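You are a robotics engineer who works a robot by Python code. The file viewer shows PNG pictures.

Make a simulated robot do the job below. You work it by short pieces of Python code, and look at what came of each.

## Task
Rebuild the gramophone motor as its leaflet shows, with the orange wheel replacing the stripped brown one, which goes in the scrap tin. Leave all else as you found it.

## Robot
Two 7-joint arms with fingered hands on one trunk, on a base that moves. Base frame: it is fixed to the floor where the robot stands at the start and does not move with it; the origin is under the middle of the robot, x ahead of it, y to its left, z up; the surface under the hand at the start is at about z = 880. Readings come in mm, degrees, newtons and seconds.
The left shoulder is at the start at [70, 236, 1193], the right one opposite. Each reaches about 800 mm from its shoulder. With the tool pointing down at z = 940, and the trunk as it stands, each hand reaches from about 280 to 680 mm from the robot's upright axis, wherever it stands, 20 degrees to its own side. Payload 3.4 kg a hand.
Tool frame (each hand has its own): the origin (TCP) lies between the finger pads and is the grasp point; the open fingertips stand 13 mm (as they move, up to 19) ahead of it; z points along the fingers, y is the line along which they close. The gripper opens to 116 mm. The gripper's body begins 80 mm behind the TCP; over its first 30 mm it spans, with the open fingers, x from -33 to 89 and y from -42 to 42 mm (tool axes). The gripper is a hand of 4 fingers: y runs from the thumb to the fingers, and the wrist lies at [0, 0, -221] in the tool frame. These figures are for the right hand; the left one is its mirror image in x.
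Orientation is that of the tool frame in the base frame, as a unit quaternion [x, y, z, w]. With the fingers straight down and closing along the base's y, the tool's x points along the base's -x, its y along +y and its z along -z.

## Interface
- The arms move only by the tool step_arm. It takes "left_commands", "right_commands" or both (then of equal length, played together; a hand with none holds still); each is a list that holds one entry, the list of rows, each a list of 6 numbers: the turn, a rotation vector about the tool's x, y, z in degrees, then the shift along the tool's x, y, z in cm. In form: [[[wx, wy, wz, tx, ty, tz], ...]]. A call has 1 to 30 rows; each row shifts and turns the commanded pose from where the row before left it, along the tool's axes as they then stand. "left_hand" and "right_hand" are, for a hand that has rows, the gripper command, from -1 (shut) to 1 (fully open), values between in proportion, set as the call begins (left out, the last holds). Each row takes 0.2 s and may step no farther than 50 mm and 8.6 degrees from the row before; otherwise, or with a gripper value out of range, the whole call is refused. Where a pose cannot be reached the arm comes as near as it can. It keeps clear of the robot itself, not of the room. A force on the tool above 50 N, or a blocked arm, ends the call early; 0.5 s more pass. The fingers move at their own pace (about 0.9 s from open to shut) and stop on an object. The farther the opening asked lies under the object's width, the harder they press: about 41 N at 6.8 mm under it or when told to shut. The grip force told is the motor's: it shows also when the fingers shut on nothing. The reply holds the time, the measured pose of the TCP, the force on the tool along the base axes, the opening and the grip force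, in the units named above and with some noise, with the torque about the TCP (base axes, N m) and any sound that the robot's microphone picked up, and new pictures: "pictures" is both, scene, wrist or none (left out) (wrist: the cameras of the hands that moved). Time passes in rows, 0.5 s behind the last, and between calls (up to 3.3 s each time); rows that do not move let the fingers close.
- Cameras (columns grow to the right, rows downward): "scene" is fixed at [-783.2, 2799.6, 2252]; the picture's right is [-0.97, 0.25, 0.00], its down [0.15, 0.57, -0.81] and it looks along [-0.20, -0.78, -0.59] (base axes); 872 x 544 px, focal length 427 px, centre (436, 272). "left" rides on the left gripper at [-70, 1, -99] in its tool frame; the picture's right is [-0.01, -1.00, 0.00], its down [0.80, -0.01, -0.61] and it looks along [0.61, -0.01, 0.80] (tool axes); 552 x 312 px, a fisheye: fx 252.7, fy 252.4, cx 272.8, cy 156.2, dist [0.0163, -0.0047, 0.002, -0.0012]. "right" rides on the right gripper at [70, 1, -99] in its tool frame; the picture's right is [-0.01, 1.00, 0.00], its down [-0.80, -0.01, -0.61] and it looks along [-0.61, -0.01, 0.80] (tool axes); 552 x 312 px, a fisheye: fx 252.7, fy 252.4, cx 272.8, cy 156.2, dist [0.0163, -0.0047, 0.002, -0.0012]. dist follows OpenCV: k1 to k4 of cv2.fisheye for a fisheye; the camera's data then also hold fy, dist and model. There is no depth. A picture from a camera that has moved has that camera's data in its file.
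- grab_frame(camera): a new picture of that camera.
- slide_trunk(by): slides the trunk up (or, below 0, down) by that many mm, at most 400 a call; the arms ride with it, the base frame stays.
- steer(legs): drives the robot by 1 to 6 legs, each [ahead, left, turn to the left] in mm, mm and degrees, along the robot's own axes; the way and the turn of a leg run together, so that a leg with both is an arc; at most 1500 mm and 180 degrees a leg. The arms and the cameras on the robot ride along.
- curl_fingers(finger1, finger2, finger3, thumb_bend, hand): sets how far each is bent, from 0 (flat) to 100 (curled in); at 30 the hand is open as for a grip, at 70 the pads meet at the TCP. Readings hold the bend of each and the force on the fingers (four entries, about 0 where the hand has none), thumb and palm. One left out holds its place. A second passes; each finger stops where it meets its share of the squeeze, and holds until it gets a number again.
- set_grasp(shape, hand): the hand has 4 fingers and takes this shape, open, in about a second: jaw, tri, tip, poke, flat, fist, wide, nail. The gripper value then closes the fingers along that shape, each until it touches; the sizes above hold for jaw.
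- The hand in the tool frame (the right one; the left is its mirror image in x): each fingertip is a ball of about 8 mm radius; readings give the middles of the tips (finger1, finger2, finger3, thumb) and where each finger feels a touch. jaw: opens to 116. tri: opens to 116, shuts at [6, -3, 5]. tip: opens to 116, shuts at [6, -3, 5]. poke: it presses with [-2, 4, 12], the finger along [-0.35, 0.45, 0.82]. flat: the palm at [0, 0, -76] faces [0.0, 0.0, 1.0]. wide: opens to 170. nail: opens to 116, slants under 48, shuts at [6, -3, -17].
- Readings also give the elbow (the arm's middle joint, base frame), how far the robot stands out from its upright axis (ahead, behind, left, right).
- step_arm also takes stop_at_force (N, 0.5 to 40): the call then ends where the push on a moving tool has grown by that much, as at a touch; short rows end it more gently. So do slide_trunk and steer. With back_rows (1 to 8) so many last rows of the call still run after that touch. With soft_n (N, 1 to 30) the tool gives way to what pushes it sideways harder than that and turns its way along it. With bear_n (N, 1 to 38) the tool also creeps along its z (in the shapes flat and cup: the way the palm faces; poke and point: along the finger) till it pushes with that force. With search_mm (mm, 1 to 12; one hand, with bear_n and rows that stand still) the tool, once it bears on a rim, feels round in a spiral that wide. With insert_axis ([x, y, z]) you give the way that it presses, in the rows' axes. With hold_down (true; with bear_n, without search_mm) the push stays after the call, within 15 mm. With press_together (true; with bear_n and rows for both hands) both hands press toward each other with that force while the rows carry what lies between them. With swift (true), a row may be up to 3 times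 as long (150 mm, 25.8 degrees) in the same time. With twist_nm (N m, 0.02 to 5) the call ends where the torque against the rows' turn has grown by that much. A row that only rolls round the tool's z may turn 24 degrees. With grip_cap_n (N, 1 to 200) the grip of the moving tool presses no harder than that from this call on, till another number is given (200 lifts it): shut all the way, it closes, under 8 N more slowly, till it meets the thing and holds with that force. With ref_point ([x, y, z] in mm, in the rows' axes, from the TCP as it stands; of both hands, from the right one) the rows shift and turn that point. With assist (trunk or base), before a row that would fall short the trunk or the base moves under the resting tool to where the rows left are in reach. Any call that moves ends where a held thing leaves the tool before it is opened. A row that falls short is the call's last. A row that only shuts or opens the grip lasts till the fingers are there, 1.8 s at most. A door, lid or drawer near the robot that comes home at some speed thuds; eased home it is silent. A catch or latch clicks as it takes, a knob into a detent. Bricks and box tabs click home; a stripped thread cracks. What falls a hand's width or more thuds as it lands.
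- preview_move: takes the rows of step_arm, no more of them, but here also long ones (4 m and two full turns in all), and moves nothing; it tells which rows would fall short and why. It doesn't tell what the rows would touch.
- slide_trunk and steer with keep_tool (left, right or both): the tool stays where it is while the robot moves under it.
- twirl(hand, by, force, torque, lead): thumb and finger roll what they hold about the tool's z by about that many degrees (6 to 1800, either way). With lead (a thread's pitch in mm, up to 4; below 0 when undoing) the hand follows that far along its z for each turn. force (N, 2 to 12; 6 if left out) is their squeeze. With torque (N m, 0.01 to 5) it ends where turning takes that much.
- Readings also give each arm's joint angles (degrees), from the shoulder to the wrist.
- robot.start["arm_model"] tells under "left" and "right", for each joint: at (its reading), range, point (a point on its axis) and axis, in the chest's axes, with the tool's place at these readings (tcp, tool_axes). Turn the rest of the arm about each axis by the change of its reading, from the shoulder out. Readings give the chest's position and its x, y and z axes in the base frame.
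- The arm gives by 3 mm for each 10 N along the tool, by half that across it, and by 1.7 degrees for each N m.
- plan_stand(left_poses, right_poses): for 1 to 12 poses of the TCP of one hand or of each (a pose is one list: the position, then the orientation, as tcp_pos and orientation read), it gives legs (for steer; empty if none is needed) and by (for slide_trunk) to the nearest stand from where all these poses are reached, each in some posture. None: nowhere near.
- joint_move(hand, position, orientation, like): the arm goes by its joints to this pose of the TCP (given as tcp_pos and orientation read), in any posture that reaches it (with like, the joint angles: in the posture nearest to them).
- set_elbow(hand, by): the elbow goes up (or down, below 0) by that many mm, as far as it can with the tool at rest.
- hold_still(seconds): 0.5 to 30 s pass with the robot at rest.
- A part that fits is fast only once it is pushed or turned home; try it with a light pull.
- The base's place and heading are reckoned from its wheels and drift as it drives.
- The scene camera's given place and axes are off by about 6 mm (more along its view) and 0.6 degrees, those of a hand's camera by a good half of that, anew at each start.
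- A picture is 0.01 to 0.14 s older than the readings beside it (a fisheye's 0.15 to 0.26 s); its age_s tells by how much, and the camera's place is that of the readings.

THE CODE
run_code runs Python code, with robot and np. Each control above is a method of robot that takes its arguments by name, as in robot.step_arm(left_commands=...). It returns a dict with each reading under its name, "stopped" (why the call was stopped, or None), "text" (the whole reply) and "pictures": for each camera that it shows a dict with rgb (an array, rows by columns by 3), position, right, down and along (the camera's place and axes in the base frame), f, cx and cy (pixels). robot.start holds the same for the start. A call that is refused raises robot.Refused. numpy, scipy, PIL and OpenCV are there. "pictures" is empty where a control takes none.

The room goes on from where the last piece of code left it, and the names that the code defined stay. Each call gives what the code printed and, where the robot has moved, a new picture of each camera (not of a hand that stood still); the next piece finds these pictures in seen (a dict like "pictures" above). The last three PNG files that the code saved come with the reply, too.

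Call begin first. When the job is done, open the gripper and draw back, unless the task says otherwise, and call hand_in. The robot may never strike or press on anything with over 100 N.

Request:
begin()

```text
The code runs in /workdir/runs/start0.
clock: 0.0
left_tcp_pos: [542.1, 45.9, 1104.9]
left_orientation: [0.0, 1.0, 0.001, 0.0]
left_contact_force: [0.6, 0.1, 0.9]
left_moment: [0.0, -0.03, -0.02]
left_grip_width: 115.7
left_grip_force: 0.1
left_shape: jaw
left_bend: [30.0, 30.0, 30.0, 30.0]
left_finger forces: [0.0, 0.0, 0.0, 0.0, 0.0, 0.1]
left_fingertips: [[-18.8, 66.1, 5.5], [19.3, 65.1, 4.4], [19.3, -67.1, 5.8], [-19.6, -66.1, 4.9]]
left_joint angles: [97.5, 10.8, -75.3, 62.8, -90.8, 107.6, -37.2]
left_elbow: [341.3, 264.2, 1234.6]
right_tcp_pos: [373.4, -294.9, 1164.2]
right_orientation: [0.002, 1.0, 0.001, 0.0]
right_contact_force: [0.4, 0.2, 0.3]
right_moment: [-0.03, 0.0, 0.01]
right_grip_width: 116.2
right_grip_force: 0.1
right_shape: jaw
right_bend: [30.0, 30.0, 30.0, 30.0]
right_finger forces: [0.0, 0.0, 0.0, 0.1, 0.0, 0.0]
right_fingertips: [[19.6, 65.5, 4.5], [-19.3, 65.9, 4.9], [-18.4, -65.3, 5.1], [19.6, -66.3, 4.4]]
right_joint angles: [-3.2, 127.9, 24.4, 114.5, -47.8, 89.7, 124.0]
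right_elbow: [106.1, -444.5, 1370.1]
trunk travel left (down, up): [-700.0, 240.0]
robot x, y, heading: [0.3, 0.8, -0.2]
stands out: [637.0, 263.0, 332.0, 524.0]
chest position: [2.5, -1.1, 1194.3]
chest axes: [[1.0, 0.0, -0.0026], [0.0, 1.0, 0.001], [0.0026, -0.001, 1.0]]
at 0 s; pictures: scene, right, left
```

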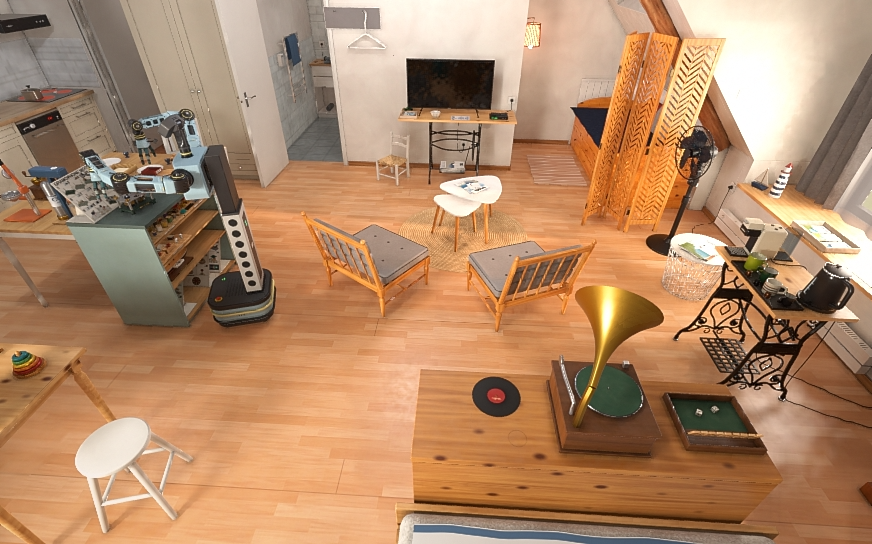

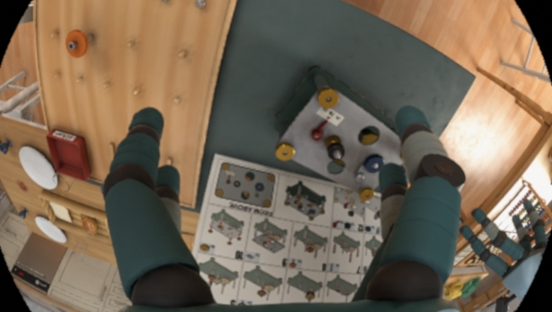

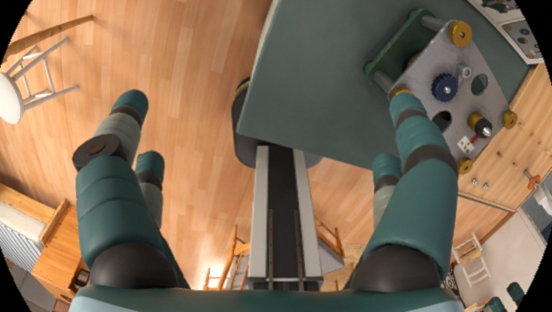

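```python
import cv2, os
from PIL import Image
print(robot.start.keys())
for k,v in robot.start['pictures'].items():
    print(k,{a:(b if a!='rgb' else b.shape) for a,b in v.items()})
def save(rgb,name,scale=3,crop=None):
    im=Image.fromarray(rgb)
    if crop: im=im.crop(crop)
    im=im.resize((int(im.width*scale),int(im.height*scale)),Image.LANCZOS)
    im.save(name)
P=robot.start['pictures']
save(P['scene']['rgb'],'s.png',5,(0,90,280,340))
save(P['right']['rgb'],'r.png',3)
save(P['left']['rgb'],'l.png',3)
print(robot.start['arm_model'])
```

```text
dict_keys(['stopped', 'text', 'clock', 'left_tcp_pos', 'left_orientation', 'left_contact_force', 'left_moment', 'left_grip_width', 'left_grip_force', 'left_shape', 'left_bend', 'left_finger forces', 'left_fingertips', 'left_joint angles', 'left_elbow', 'right_tcp_pos', 'right_orientation', 'right_contact_force', 'right_moment', 'right_grip_width', 'right_grip_force', 'right_shape', 'right_bend', 'right_finger forces', 'right_fingertips', 'right_joint angles', 'right_elbow', 'trunk travel left (down, up)', 'robot x, y, heading', 'stands out', 'chest position', 'chest axes', 'pictures', 'arm_model'])
scene {'position': array([-783.2, 2799.6, 2252. ]), 'right': array([-0.9679,  0.2514,  0.    ]), 'down': array([ 0.1488,  0.5729, -0.806 ]), 'along': array([-0.2026, -0.7801, -0.5919]), 'f': 426.7, 'cx': 436.0, 'cy': 272.0, 'age_s': 0.052, 'rgb': (544, 872, 3)}
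right {'position': array([ 302.2, -294.3, 1263. ]), 'right': array([0.0104, 0.9999, 0.    ]), 'down': array([ 0.7951, -0.0083,  0.6064]), 'along': array([ 0.6063, -0.0063, -0.7951]), 'f': 252.7, 'cx': 272.8, 'cy': 156.2, 'fy': 252.4, 'dist': array([ 0.0163, -0.0047,  0.002 , -0.0012]), 'model': 'fisheye', 'age_s': 0.209, 'rgb': (312, 552, 3)}
left {'position': array([ 614.8,   47.1, 1203.6]), 'right': array([ 7.9e-03, -1.0e+00,  3.0e-04]), 'down': array([-0.7936, -0.0062,  0.6084]), 'along': array([-0.6084, -0.005 , -0.7936]), 'f': 252.7, 'cx': 272.8, 'cy': 156.2, 'fy': 252.4, 'dist': array([ 0.0163, -0.0047,  0.002 , -0.0012]), 'model': 'fisheye', 'age_s': 0.226, 'rgb': (312, 552, 3)}
{'left': {'at': [97.5, 10.83, -75.3, 62.78, -90.8, 107.6, -37.23], 'range': [[-66.0, 170.0], [-23.0, 147.0], [-147.0, 147.0], [2.0, 144.0], [-164.0, 164.0], [-115.0, 115.0], [-172.0, 172.0]], 'point': [[66.8, 170.4, 0.1], [66.8, 237.3, 0.0], [146.7, 252.7, 10.7], [337.3, 261.5, 43.7], [416.1, 205.1, 73.1], [534.8, 48.5, 136.2], [535.1, 48.5, 81.2]], 'axis': [[0.0, -1.0, 0.001], [-0.1331, 0.001, 0.9911], [-0.9734, -0.188, -0.1305], [0.176, -0.2502, -0.952], [-0.5754, 0.7585, -0.3058], [0.7962, 0.6051, 0.0028], [-0.0043, 0.0011, 1.0]], 'slides': [False, False, False, False, False, False, False], 'tcp': [535.8, 48.3, -85.3], 'tool_axes': [[-1.0, 0.0, -0.0043], [0.0, 1.0, -0.0011], [0.0043, -0.0011, -1.0]]}, 'right': {'at': [-3.16, 127.94, 24.37, 114.46, -47.81, 89.66, 123.97], 'range': [[-66.0, 170.0], [-23.0, 147.0], [-147.0, 147.0], [2.0, 144.0], [-164.0, 164.0], [-115.0, 115.0], [-172.0, 172.0]], 'point': [[66.8, -168.0, 0.4], [66.8, -234.9, 0.5], [69.5, -299.5, 50.9], [102.2, -443.1, 176.6], [194.7, -406.5, 195.7], [366.0, -291.5, 195.2], [366.3, -291.6, 140.2]], 'axis': [[0.0, -1.0, 0.001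], [-0.9986, 0.0001, 0.0525], [0.0323, -0.7881, 0.6147], [-0.3743, 0.5608, 0.7385], [0.8302, 0.5574, -0.0025], [-0.5574, 0.8302, -0.0036], [0.0049, -0.0011, -1.0]], 'slides': [False, False, False, False, False, False, False], 'tcp': [367.1, -291.7, -26.3], 'tool_axes': [[-1.0, 0.0016, -0.0049], [0.0016, 1.0, -0.0011], [0.0049, -0.0011, -1.0]]}}
at 0 s; pictures: s.png, r.png, l.png
```

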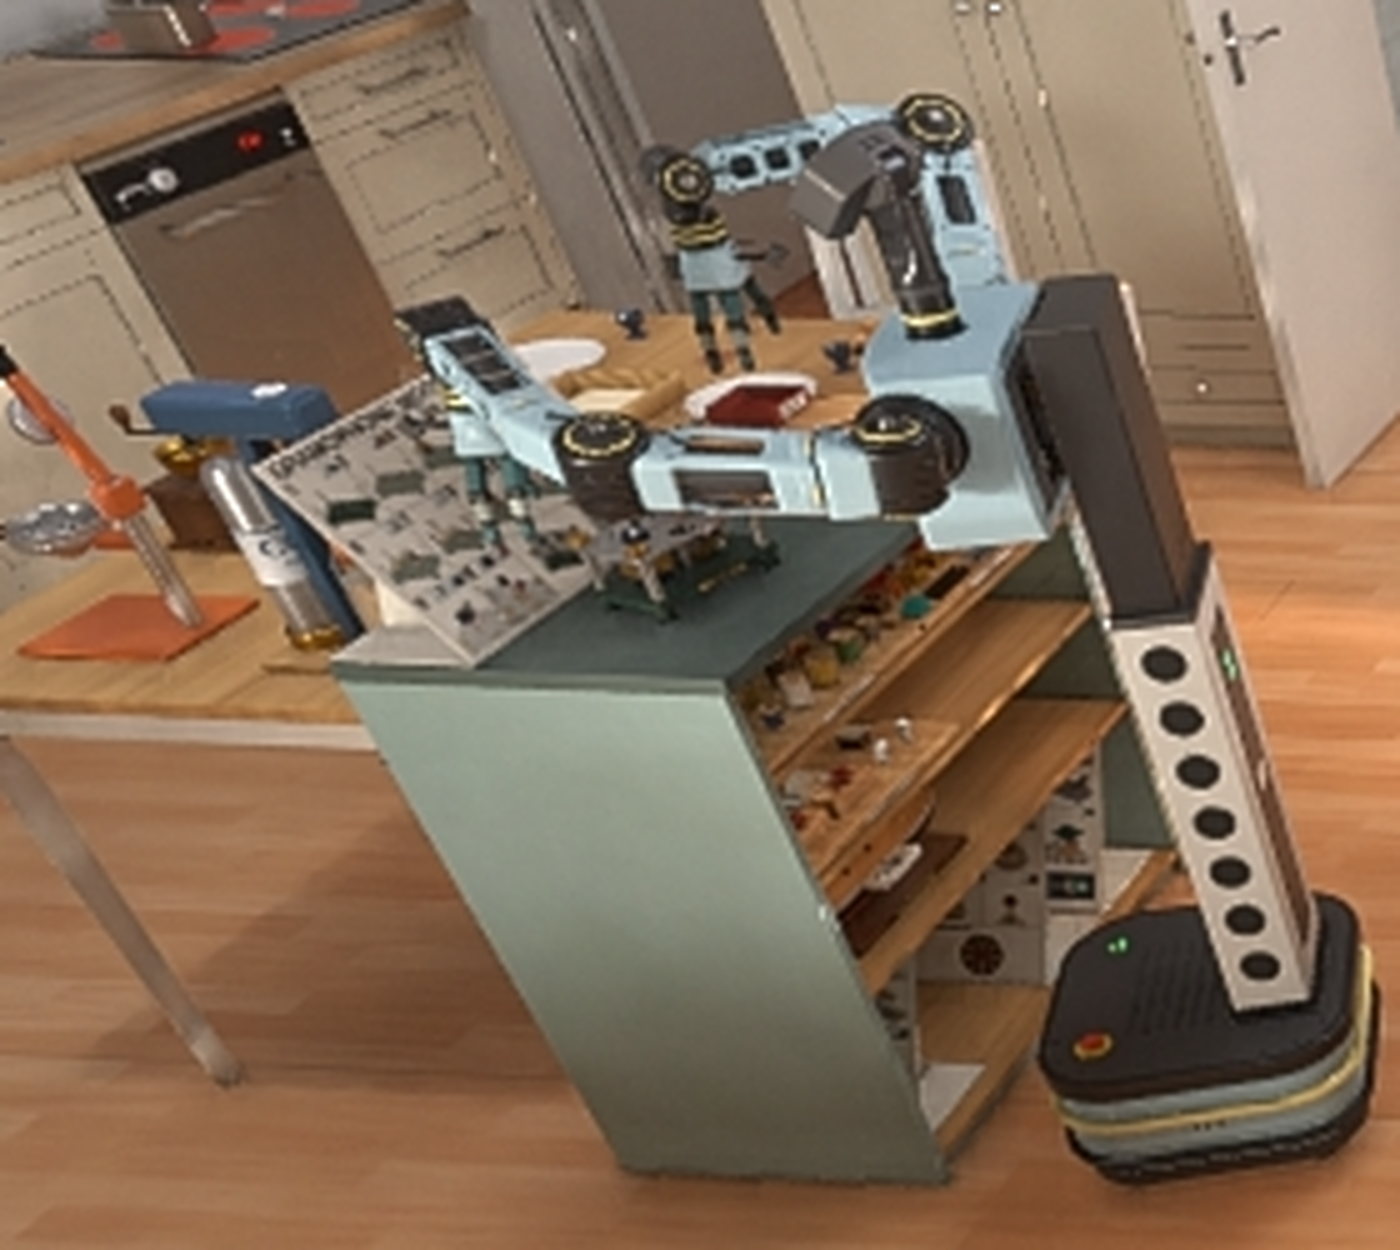

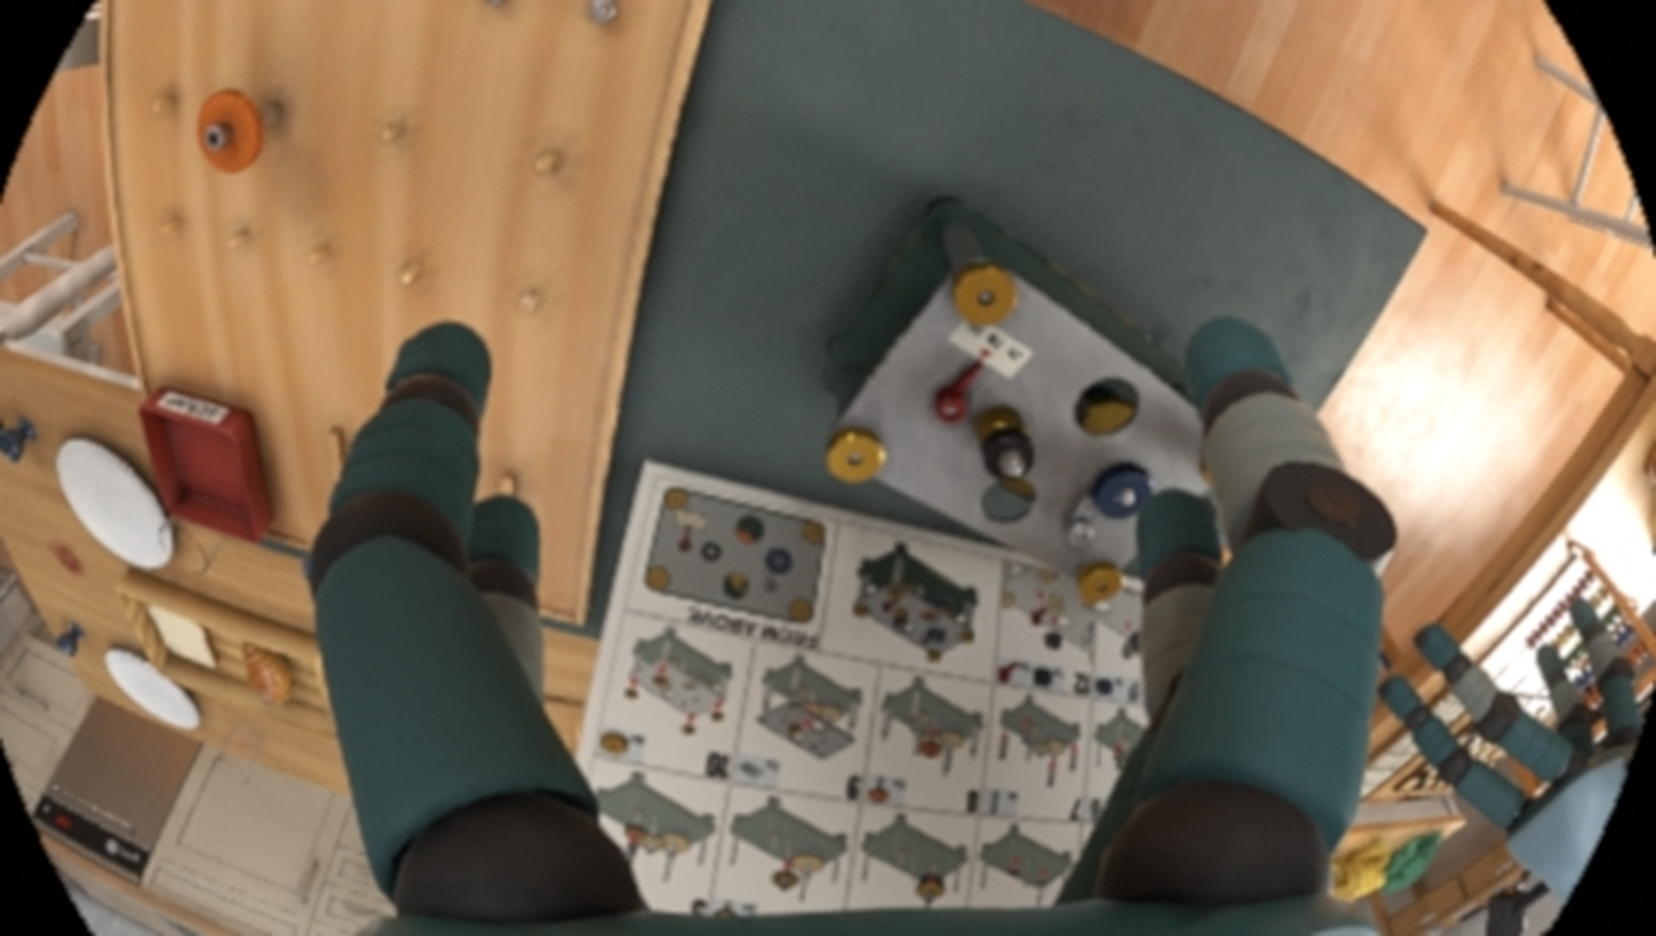

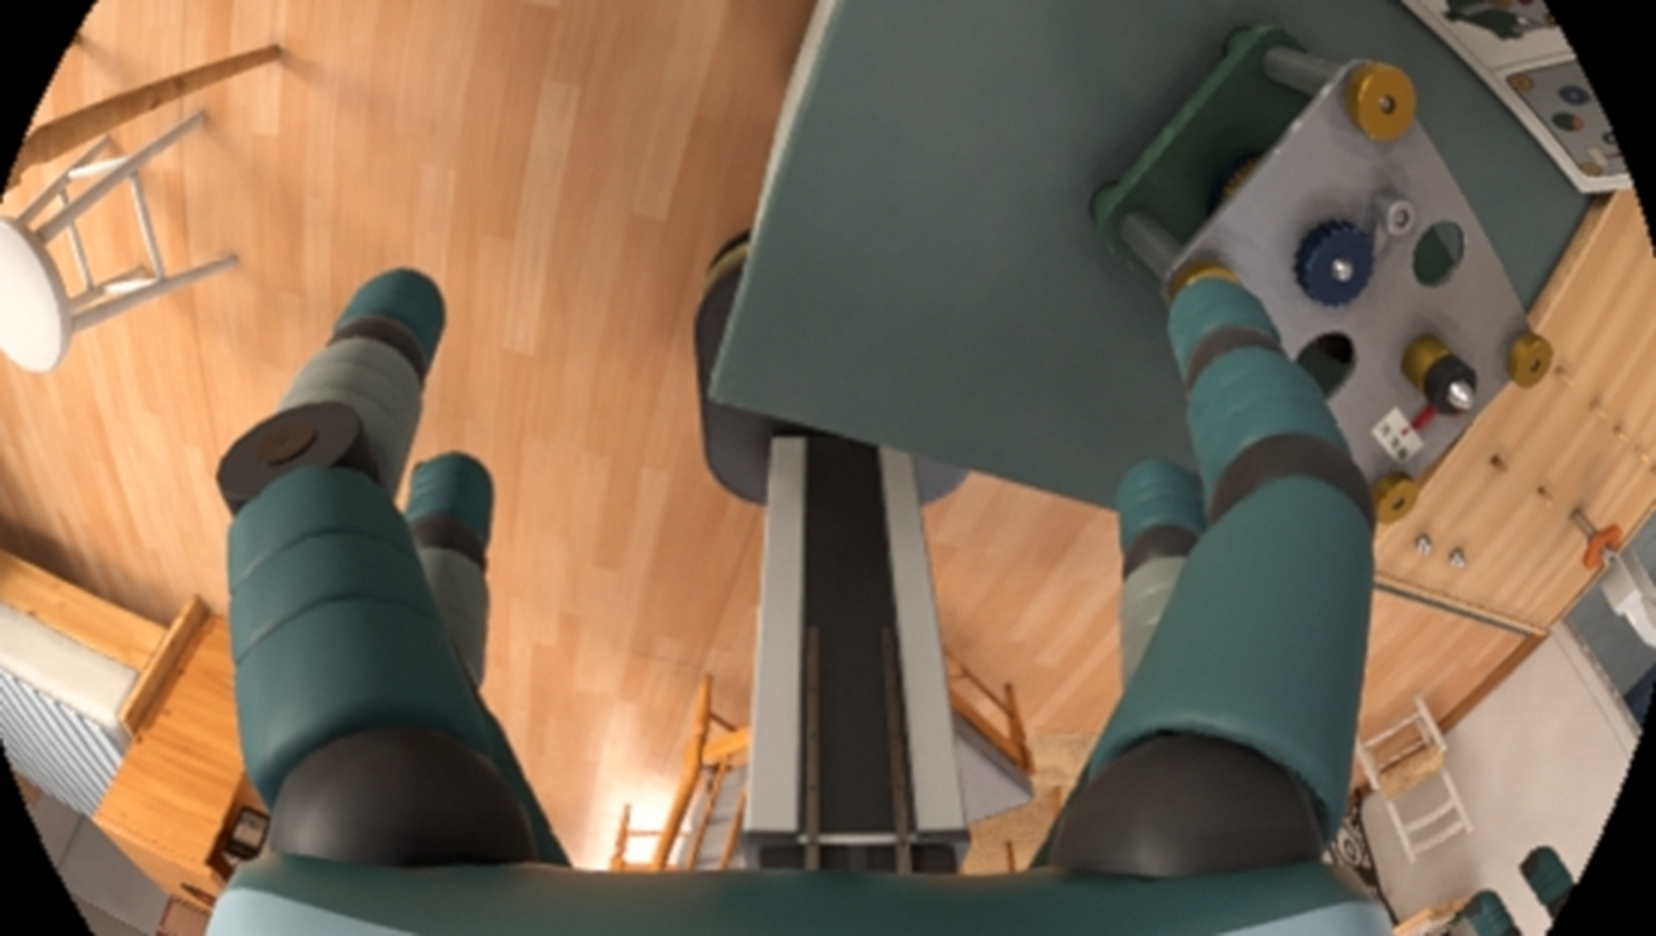

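```python
from scipy.spatial.transform import Rotation as R, Slerp
from scipy.optimize import least_squares
import time
np.set_printoptions(precision=1,suppress=True,linewidth=160)
S={'last':robot.start}
def unproj(p,u,v):
    x=(u-p['cx'])/p['f']; y=(v-p['cy'])/p.get('fy',p['f'])
    if p.get('model')=='fisheye':
        td=np.hypot(x,y); k=p['dist']; t=td
        for _ in range(10):
            t=td/(1+k[0]*t**2+k[1]*t**4+k[2]*t**6+k[3]*t**8)
        s=np.sin(t)/max(td,1e-9); d=np.array([x*s,y*s,np.cos(t)])
    else:
        d=np.array([x,y,1.]); d/=np.linalg.norm(d)
    return d[0]*p['right']+d[1]*p['down']+d[2]*p['along']
def proj(p,X):
    X=np.asarray(X,float); D=X-p['position']
    x=D@p['right']; y=D@p['down']; z=D@p['along']
    if p.get('model')=='fisheye':
        r=np.hypot(x,y); t=np.arctan2(r,z); k=p['dist']
        tt=np.minimum(t,1.5)
        td=t*(1+k[0]*tt**2+k[1]*tt**4+k[2]*tt**6+k[3]*tt**8); s=td/np.maximum(r,1e-9)
        return np.stack([p['cx']+p['f']*x*s,p['cy']+p['fy']*y*s],-1)
    return np.stack([p['cx']+p['f']*x/z,p['cy']+p['f']*y/z],-1)
def onz(p,u,v,z):
    d=unproj(p,u,v); return p['position']+d*(z-p['position'][2])/d[2]
def tri(obs):
    A=np.zeros((3,3)); b=np.zeros(3)
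    for p,u,v in obs:
        d=unproj(p,u,v); M=np.eye(3)-np.outer(d,d); A+=M; b+=M@p['position']
    X=np.linalg.solve(A,b)
    return X,[float(np.round(np.linalg.norm(proj(p,X)-[u,v]),1)) for p,u,v in obs]
def sample(p,X):
    uv=proj(p,X).astype(np.float32)
    return cv2.remap(p['rgb'],uv[...,0],uv[...,1],cv2.INTER_CUBIC)
def ortho(p,z,xr,yr,s=2,grid=50,name=None):
    # up = +x, left = +y
    xs=np.arange(xr[1],xr[0],-1/s); ys=np.arange(yr[1],yr[0],-1/s)
    X=np.stack(np.broadcast_arrays(xs[:,None],ys[None,:],z),-1).astype(float)
    im=np.ascontiguousarray(sample(p,X))
    if grid:
        for x in range(int(np.ceil(xr[0]/grid)*grid),int(xr[1])+1,grid):
            r=int((xr[1]-x)*s); cv2.line(im,(0,r),(12,r),(255,255,0),1); cv2.putText(im,str(x),(14,r+4),0,0.4,(255,255,0),1)
            for y in range(int(np.ceil(yr[0]/grid)*grid),int(yr[1])+1,grid):
                c=int((yr[1]-y)*s); cv2.drawMarker(im,(c,r),(255,255,0),cv2.MARKER_CROSS,5,1)
        for y in range(int(np.ceil(yr[0]/grid)*grid),int(yr[1])+1,grid):
            c=int((yr[1]-y)*s); cv2.line(im,(c,0),(c,12),(255,255,0),1); cv2.putText(im,str(y),(c-14,24),0,0.4,(255,255,0),1)
    if name: Image.fromarray(im).save(name)
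    return im
P0=robot.start['pictures']
for nm,a,b in [('nut a',(855/3,457/3),(1528/3,358/3)),('nut b',(985/3,296/3),(1395/3,498/3)),('nut c',(1100/3,581/3),(1386/3,103/3)),('spindle',(1012/3,462/3),(1459/3,395/3)),('orange top',(214/3,134/3),(1620/3,555/3))]:
    print(nm,tri([(P0['right'],*a),(P0['left'],*b)]))
ortho(P0['right'],885,(200,900),(-750,250),1.4,name='o1.png')
ortho(P0['left'],885,(200,900),(-750,250),1.4,name='o2.png')
```

```text
nut a (array([ 510.5, -279.3,  980.8]), [0.2, 0.2])
nut b (array([ 428.9, -227.6,  981.6]), [0.2, 0.2])
nut c (array([ 599. , -140.8,  982.1]), [1.0, 1.6])
spindle (array([ 499.1, -211.5, 1001.8]), [0.4, 0.4])
orange top (array([ 334.7, -598.1,  948. ]), [3.2, 1.7])
at 0 s; pictures: o1.png, o2.png
```

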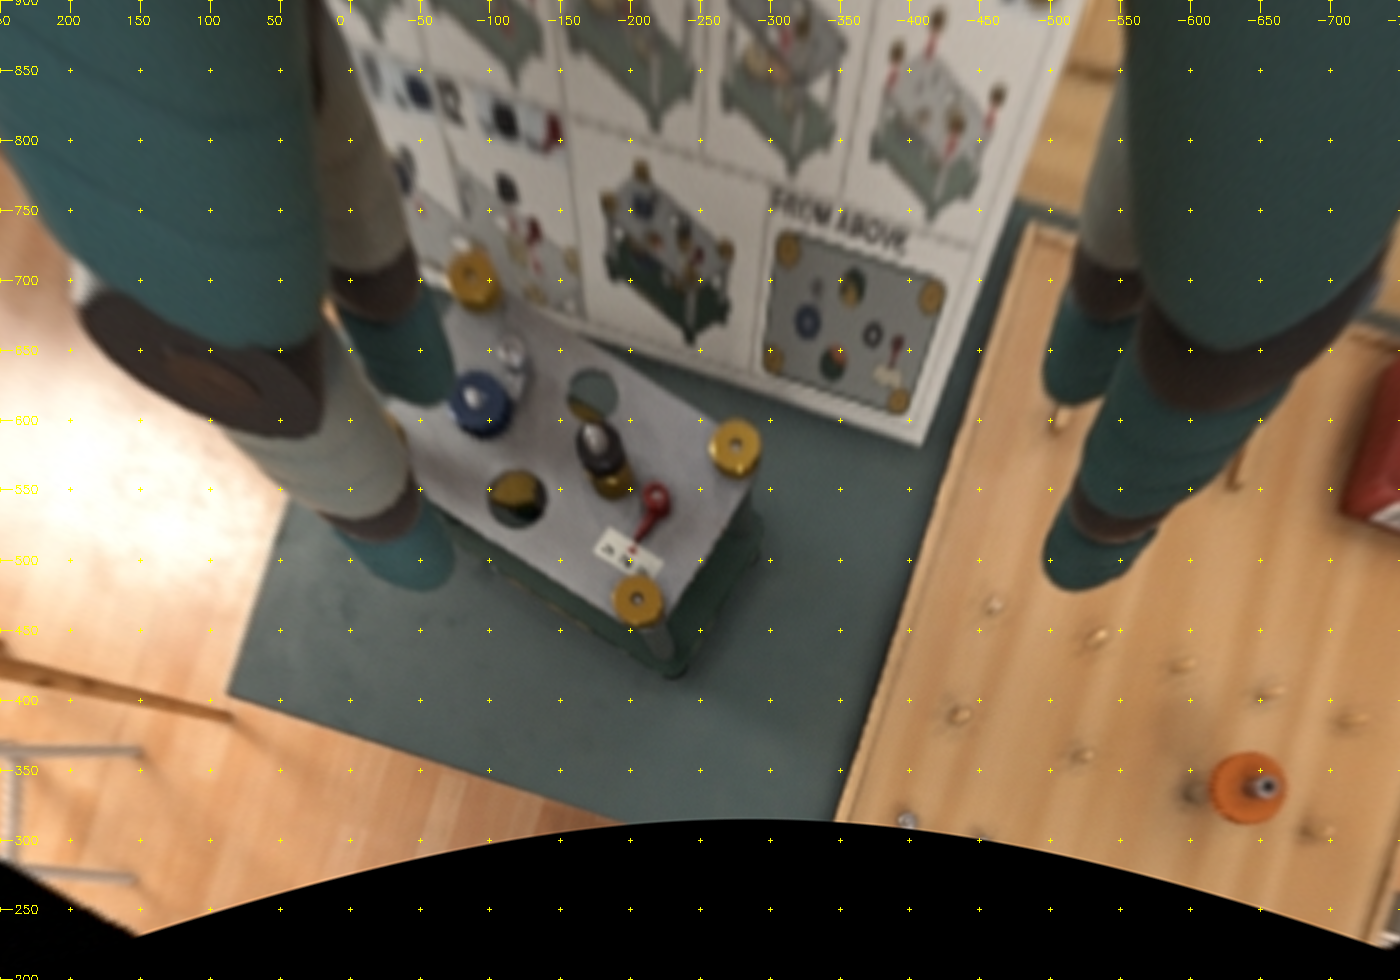

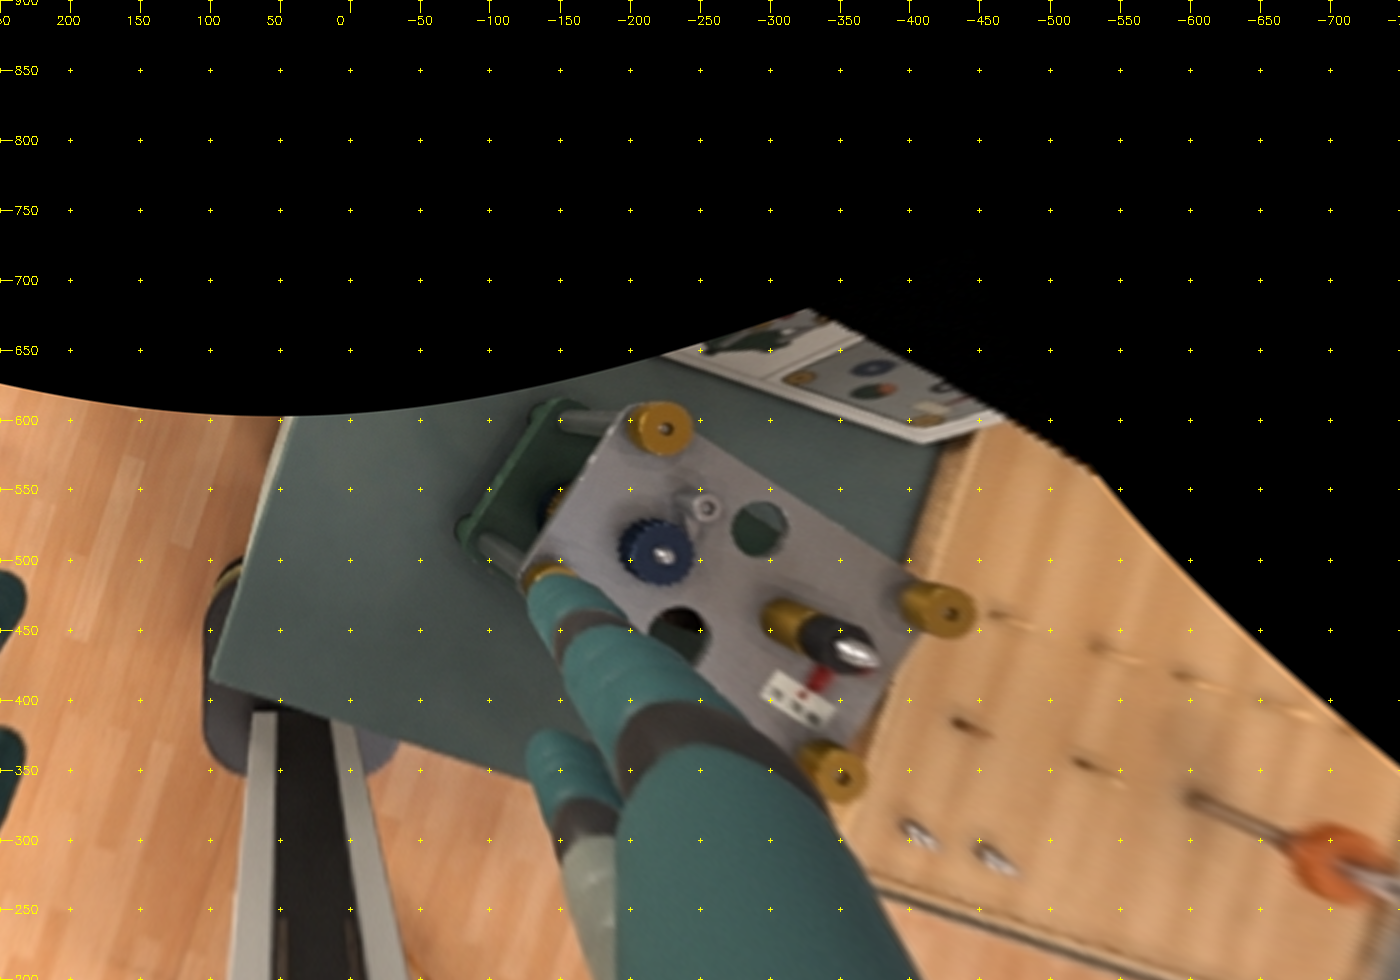

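```python
RD=R.from_quat([0,1,0,0])
def ori(yaw,tilt=0,roll=0):
    # tilt>0: fingers lean toward the yaw direction (forward)
    return R.from_euler('z',yaw,degrees=True)*R.from_euler('y',-tilt,degrees=True)*R.from_euler('x',roll,degrees=True)*RD
def upd(r):
    if 'right_tcp_pos' in r or 'left_tcp_pos' in r:
        d=dict(S['last']); d.update(r); S['last']=d
    return r
def pose(h):
    r=S['last']; return np.array(r[h+'_tcp_pos'],float),R.from_quat(r[h+'_orientation'])
def rows_to(p0,r0,p1,r1,step=35,astep=7,n=None):
    ang=np.degrees((r0.inv()*r1).magnitude()); d=np.linalg.norm(p1-p0)
    if n is None: n=max(1,int(np.ceil(d/step)),int(np.ceil(ang/astep)))
    rv=(r0.inv()*r1).as_rotvec()/n; rows=[]; rc=r0
    for i in range(n):
        t=rc.inv().apply((p1-p0)/n)/10
        rows.append([*map(float,np.degrees(rv)),*map(float,t)]); rc=rc*R.from_rotvec(rv)
    return rows
def info(r,h='right'):
    k=lambda s:r.get(h+'_'+s)
    q=R.from_quat(k('orientation')); M=q.as_matrix()
    yaw=np.degrees(np.arctan2(-M[1,0],-M[0,0]))
    print(h[0],'t',r.get('clock'),'pos',k('tcp_pos'),'yaw %.1f'%yaw,'z',np.round(M[:,2],3).tolist(),'F',k('contact_force'),'M',k('moment'),'w',k('grip_width'),'gf',k('grip_force'),'stop',r.get('stopped'))
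    for l in r['text'].split('\n'):
        if any(w in l.lower() for w in ['sound','heard','short','click','thud','crack','left the','slip']): print('   !',l)
def step(h,rows,grip=None,quiet=False,**kw):
    a={h+'_commands':[rows]}
    if grip is not None: a[h+'_hand']=float(grip)
    r=upd(robot.step_arm(**a,**kw))
    if not quiet: info(r,h)
    return r
def move(h,p,r1=None,step_mm=35,astep=7,grip=None,quiet=False,**kw):
    p0,r0=pose(h); r1=r0 if r1 is None else r1
    rows=rows_to(p0,r0,np.array(p,float),r1,step_mm,astep)
    while rows:
        r=step(h,rows[:30],grip,quiet,**kw); rows=rows[30:]
        if r['stopped']: break
    return r
def prev(h,p,r1):
    p0,r0=pose(h)
    r=robot.preview_move(**{h+'_commands':[rows_to(p0,r0,np.array(p,float),r1,100,20)]}); print(r['text'])
def grab(c):
    r=robot.grab_frame(camera=c); return r['pictures'][c]
def virt(p,look=None,f=500,size=(1400,900),up=(0,0,1),name=None):
    a=p['along'] if look is None else np.array(look,float)-p['position']; a=a/np.linalg.norm(a)
    rt=np.cross(a,up); rt/=np.linalg.norm(rt); dn=np.cross(a,rt)
    u,v=np.meshgrid(np.arange(size[0])-size[0]/2,np.arange(size[1])-size[1]/2)
    X=p['position']+(a*f+u[...,None]*rt+v[...,None]*dn)
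    im=sample(p,X)
    if name: Image.fromarray(im).save(name)
    return dict(rgb=im,position=p['position'],right=rt,down=dn,along=a,f=f,cx=size[0]/2,cy=size[1]/2)
r=upd(robot.set_grasp(shape='wide',hand='right')); info(r)
prev('right',[560,-215,1120],ori(-17,20))
r=move('left',[480,200,1130],ori(0))
r=move('right',[540,-205,1130],ori(-17,20))
p=grab('right'); print(p['position'],p['along'])
virt(p,name='v.png',f=600)
```

```text
r t 0.9 pos [373.0, -294.6, 1164.5] yaw -0.2 z [-0.002, 0.002, -1.0] F [0.6, -0.2, 0.5] M [-0.03, -0.02, 0.05] w 166.5 gf 0.0 stop None
every row is in reach
right fingertips at the last pose, as now bent (base frame): [[565.0, -118.0, 1125.0], [599.0, -128.0, 1139.0], [545.0, -306.0, 1139.0], [511.0, -296.0, 1126.0]]
l t 3.3 pos [478.4, 202.7, 1131.4] yaw -0.0 z [0.0, 0.002, -1.0] F [-0.1, 0.2, 0.4] M [0.04, -0.03, 0.0] w 115.7 gf 0.0 stop None
r t 5.9 pos [538.7, -203.8, 1130.0] yaw -16.8 z [0.328, -0.1, -0.939] F [0.0, -0.2, -0.9] M [-0.01, 0.02, -0.02] w 166.8 gf 0.2 stop None
[ 442.6 -173.6 1198.9] [ 0.8 -0.2 -0.5]
at 6 s; pictures: scene, right, left, v.png
```

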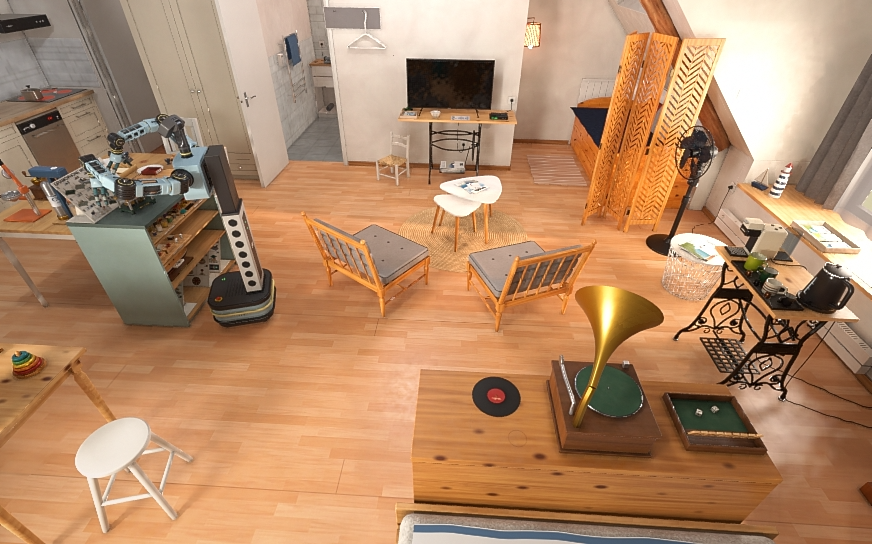

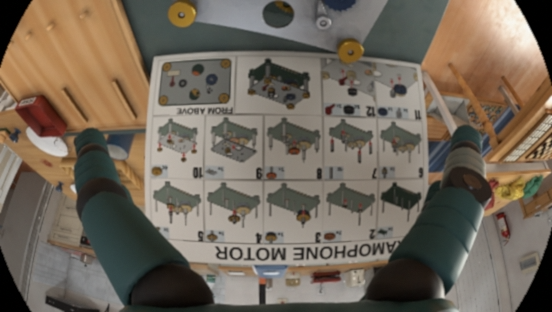

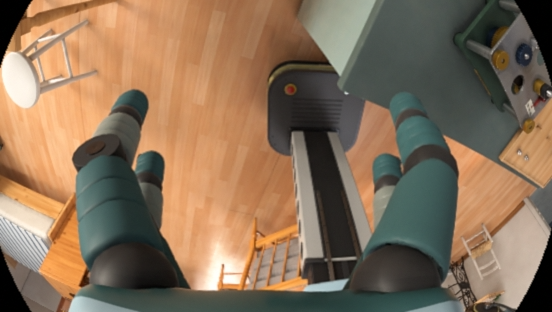

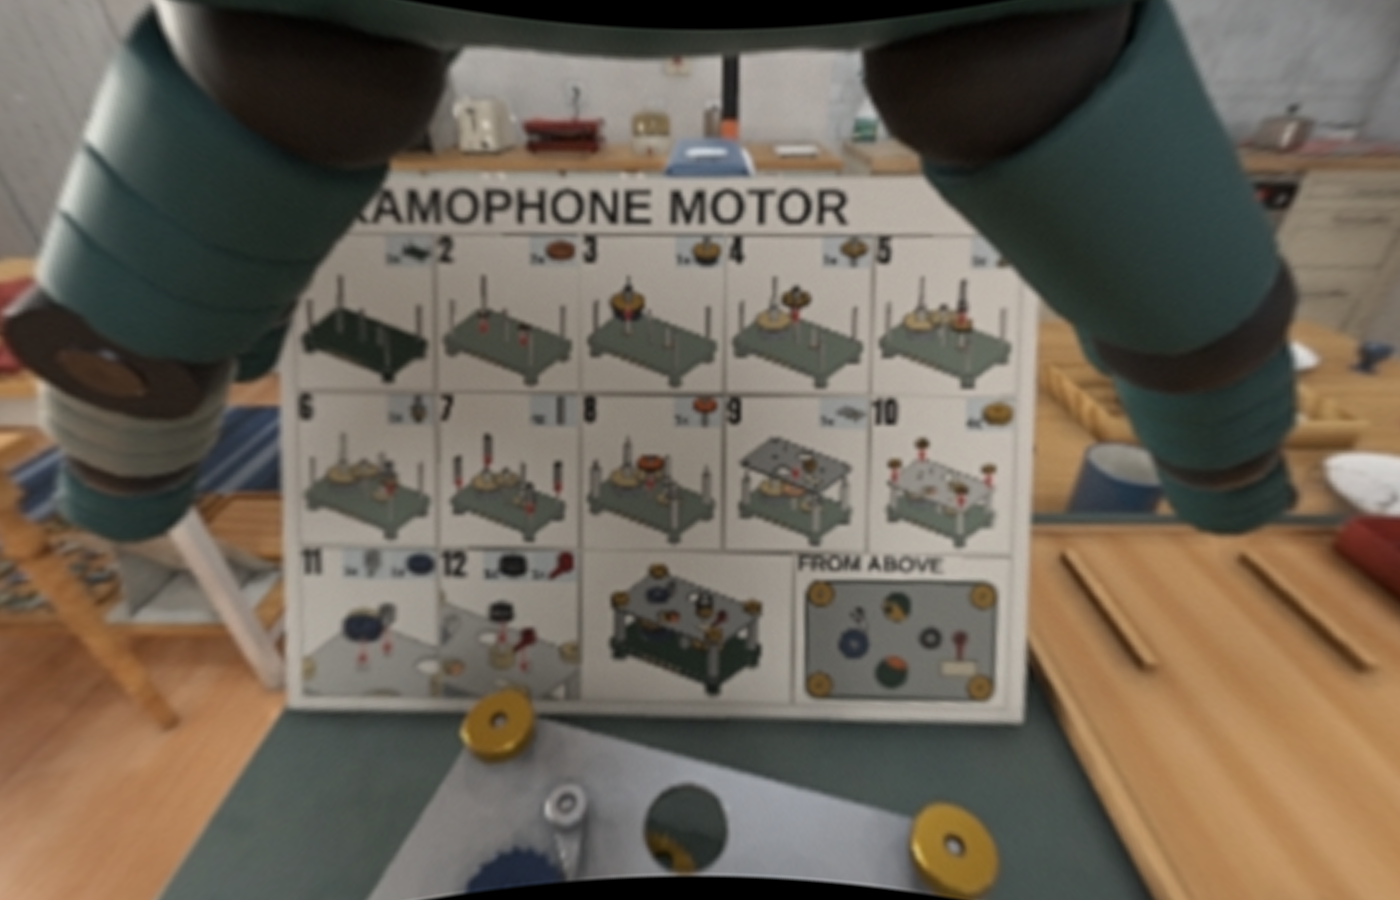

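```python
pL=p; vL=virt(p,f=600)
# corners of the leaflet
print(onz(vL,1023,720,882),onz(vL,288,710,882))
print('FROM ABOVE nut', tri([(vL,982,596),(P0['right'],658/3,579/3)]))
print('FROM ABOVE nut', tri([(vL,819,594),(P0['right'],801/3,609/3)]))
print('FROM ABOVE nut', tri([(vL,979,686),(P0['right'],676/3,499/3)]))
print('10', tri([(vL,885,412),(P0['right'],718/3,767/3)]))
print('10 nut', tri([(vL,997,412),(P0['right'],613/3,742/3)]))
print('8 wheel', tri([(vL,705,405),(P0['right'],877/3,795/3)]))
```

```text
[ 585.4 -412.2  882. ] [717.4  -6.6 882. ]
FROM ABOVE nut (array([ 622.5, -393.3,  950.9]), [0.5, 0.1])
FROM ABOVE nut (array([ 652.4, -308.7,  948. ]), [1.3, 0.4])
FROM ABOVE nut (array([ 598.6, -385.8,  905.4]), [1.3, 0.3])
10 (array([ 688.2, -355.9, 1039.3]), [0.6, 0.2])
10 nut (array([ 669.9, -415. , 1037.8]), [1.9, 0.6])
8 wheel (array([ 721.4, -263. , 1040.7]), [0.7, 0.2])
at 6 s; pictures: none, as the robot has not moved
```

```python
LO=np.array([717.4,-6.6,882.]); Lr=np.array([585.4-717.4,-412.2+6.6,0]); Lr/=np.linalg.norm(Lr)
Lf=np.array([-Lr[1],Lr[0],0]); Lu=Lf*np.sin(np.radians(27))+np.array([0,0,1])*np.cos(np.radians(27)); Ln=np.cross(Lr,Lu)
print(Lf,Ln)
CAM={'right':np.array([70,1,-99.]),'left':np.array([-70,1,-99.])}
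def campose(h,target,dist,r):
    a=r.apply([-0.61 if h=='right' else 0.61,-0.01,0.8]); a/=np.linalg.norm(a)
    c=np.array(target)-a*dist
    return c-r.apply(CAM[h])
def leaf(p,ur,vr,s=5,name=None):
    us=np.arange(ur[0],ur[1],1/s); vs=np.arange(vr[1],vr[0],-1/s)
    X=LO+us[None,:,None]*Lr+vs[:,None,None]*Lu
    im=sample(p,X)
    if name: Image.fromarray(im).save(name)
    return im
box=np.array([[x,y,z] for x in(-33,33) for y in (-103,103) for z in(-123,-4)])
LV=[]
for i,(u,v,d,t) in enumerate([(130,200,185,18),(300,200,185,18),(300,125,190,10)]):
    r1=ori(-18,t); tp=campose('right',LO+u*Lr+v*Lu,d,r1)
    pts=tp+r1.apply(box); print(tp,'clear',((pts-LO)@Ln).min(),pts[:,2].min())
    assert ((pts-LO)@Ln).min()>30 and pts[:,2].min()>1030
    move('right',tp,r1); robot.hold_still(seconds=0.5)
    p=grab('right'); LV.append(p); leaf(p,(u-135,u+135),(v-95,v+85),5.5,'v%d.png'%i)
```

```text
[ 1.  -0.3  0. ] [-0.8  0.3  0.5]
[ 711.5 -140.5 1092.9] clear 43.283568598379986 1086.5283204732527
r t 7.1 pos [594.0, -183.7, 1118.0] yaw -17.3 z [0.322, -0.097, -0.942] F [-0.2, -0.8, 0.6] M [-0.03, 0.03, 0.01] w 166.8 gf 0.0 stop None
   ! right hand out of reach, approached as far as the arm can: row 3 (row 3: joint 1, 2 at its end (1 is at the shoulder); short by 32.0 mm and 1.0 degrees)
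[ 658.9 -302.2 1092.9] clear 43.28356859838004 1086.5283204732527
r t 9.0 pos [654.7, -295.9, 1093.0] yaw -17.6 z [0.298, -0.09, -0.95] F [0.6, -0.3, -0.1] M [-0.01, 0.02, 0.01] w 166.8 gf 0.1 stop None
   ! right hand out of reach, approached as far as the arm can: row 4 (row 4: joint 1, 2 at its end (1 is at the shoulder); short by 9.0 mm and 0.0 degrees)
[ 627.9 -292.  1036.8] clear 43.450267877216376 1035.0258289261687
r t 10.6 pos [627.6, -291.4, 1035.2] yaw -18.1 z [0.165, -0.053, -0.985] F [-0.7, -0.2, 0.7] M [-0.02, -0.01, -0.01] w 166.8 gf 0.0 stop None
at 11 s; pictures: scene, right, v0.png, v1.png, v2.png
```

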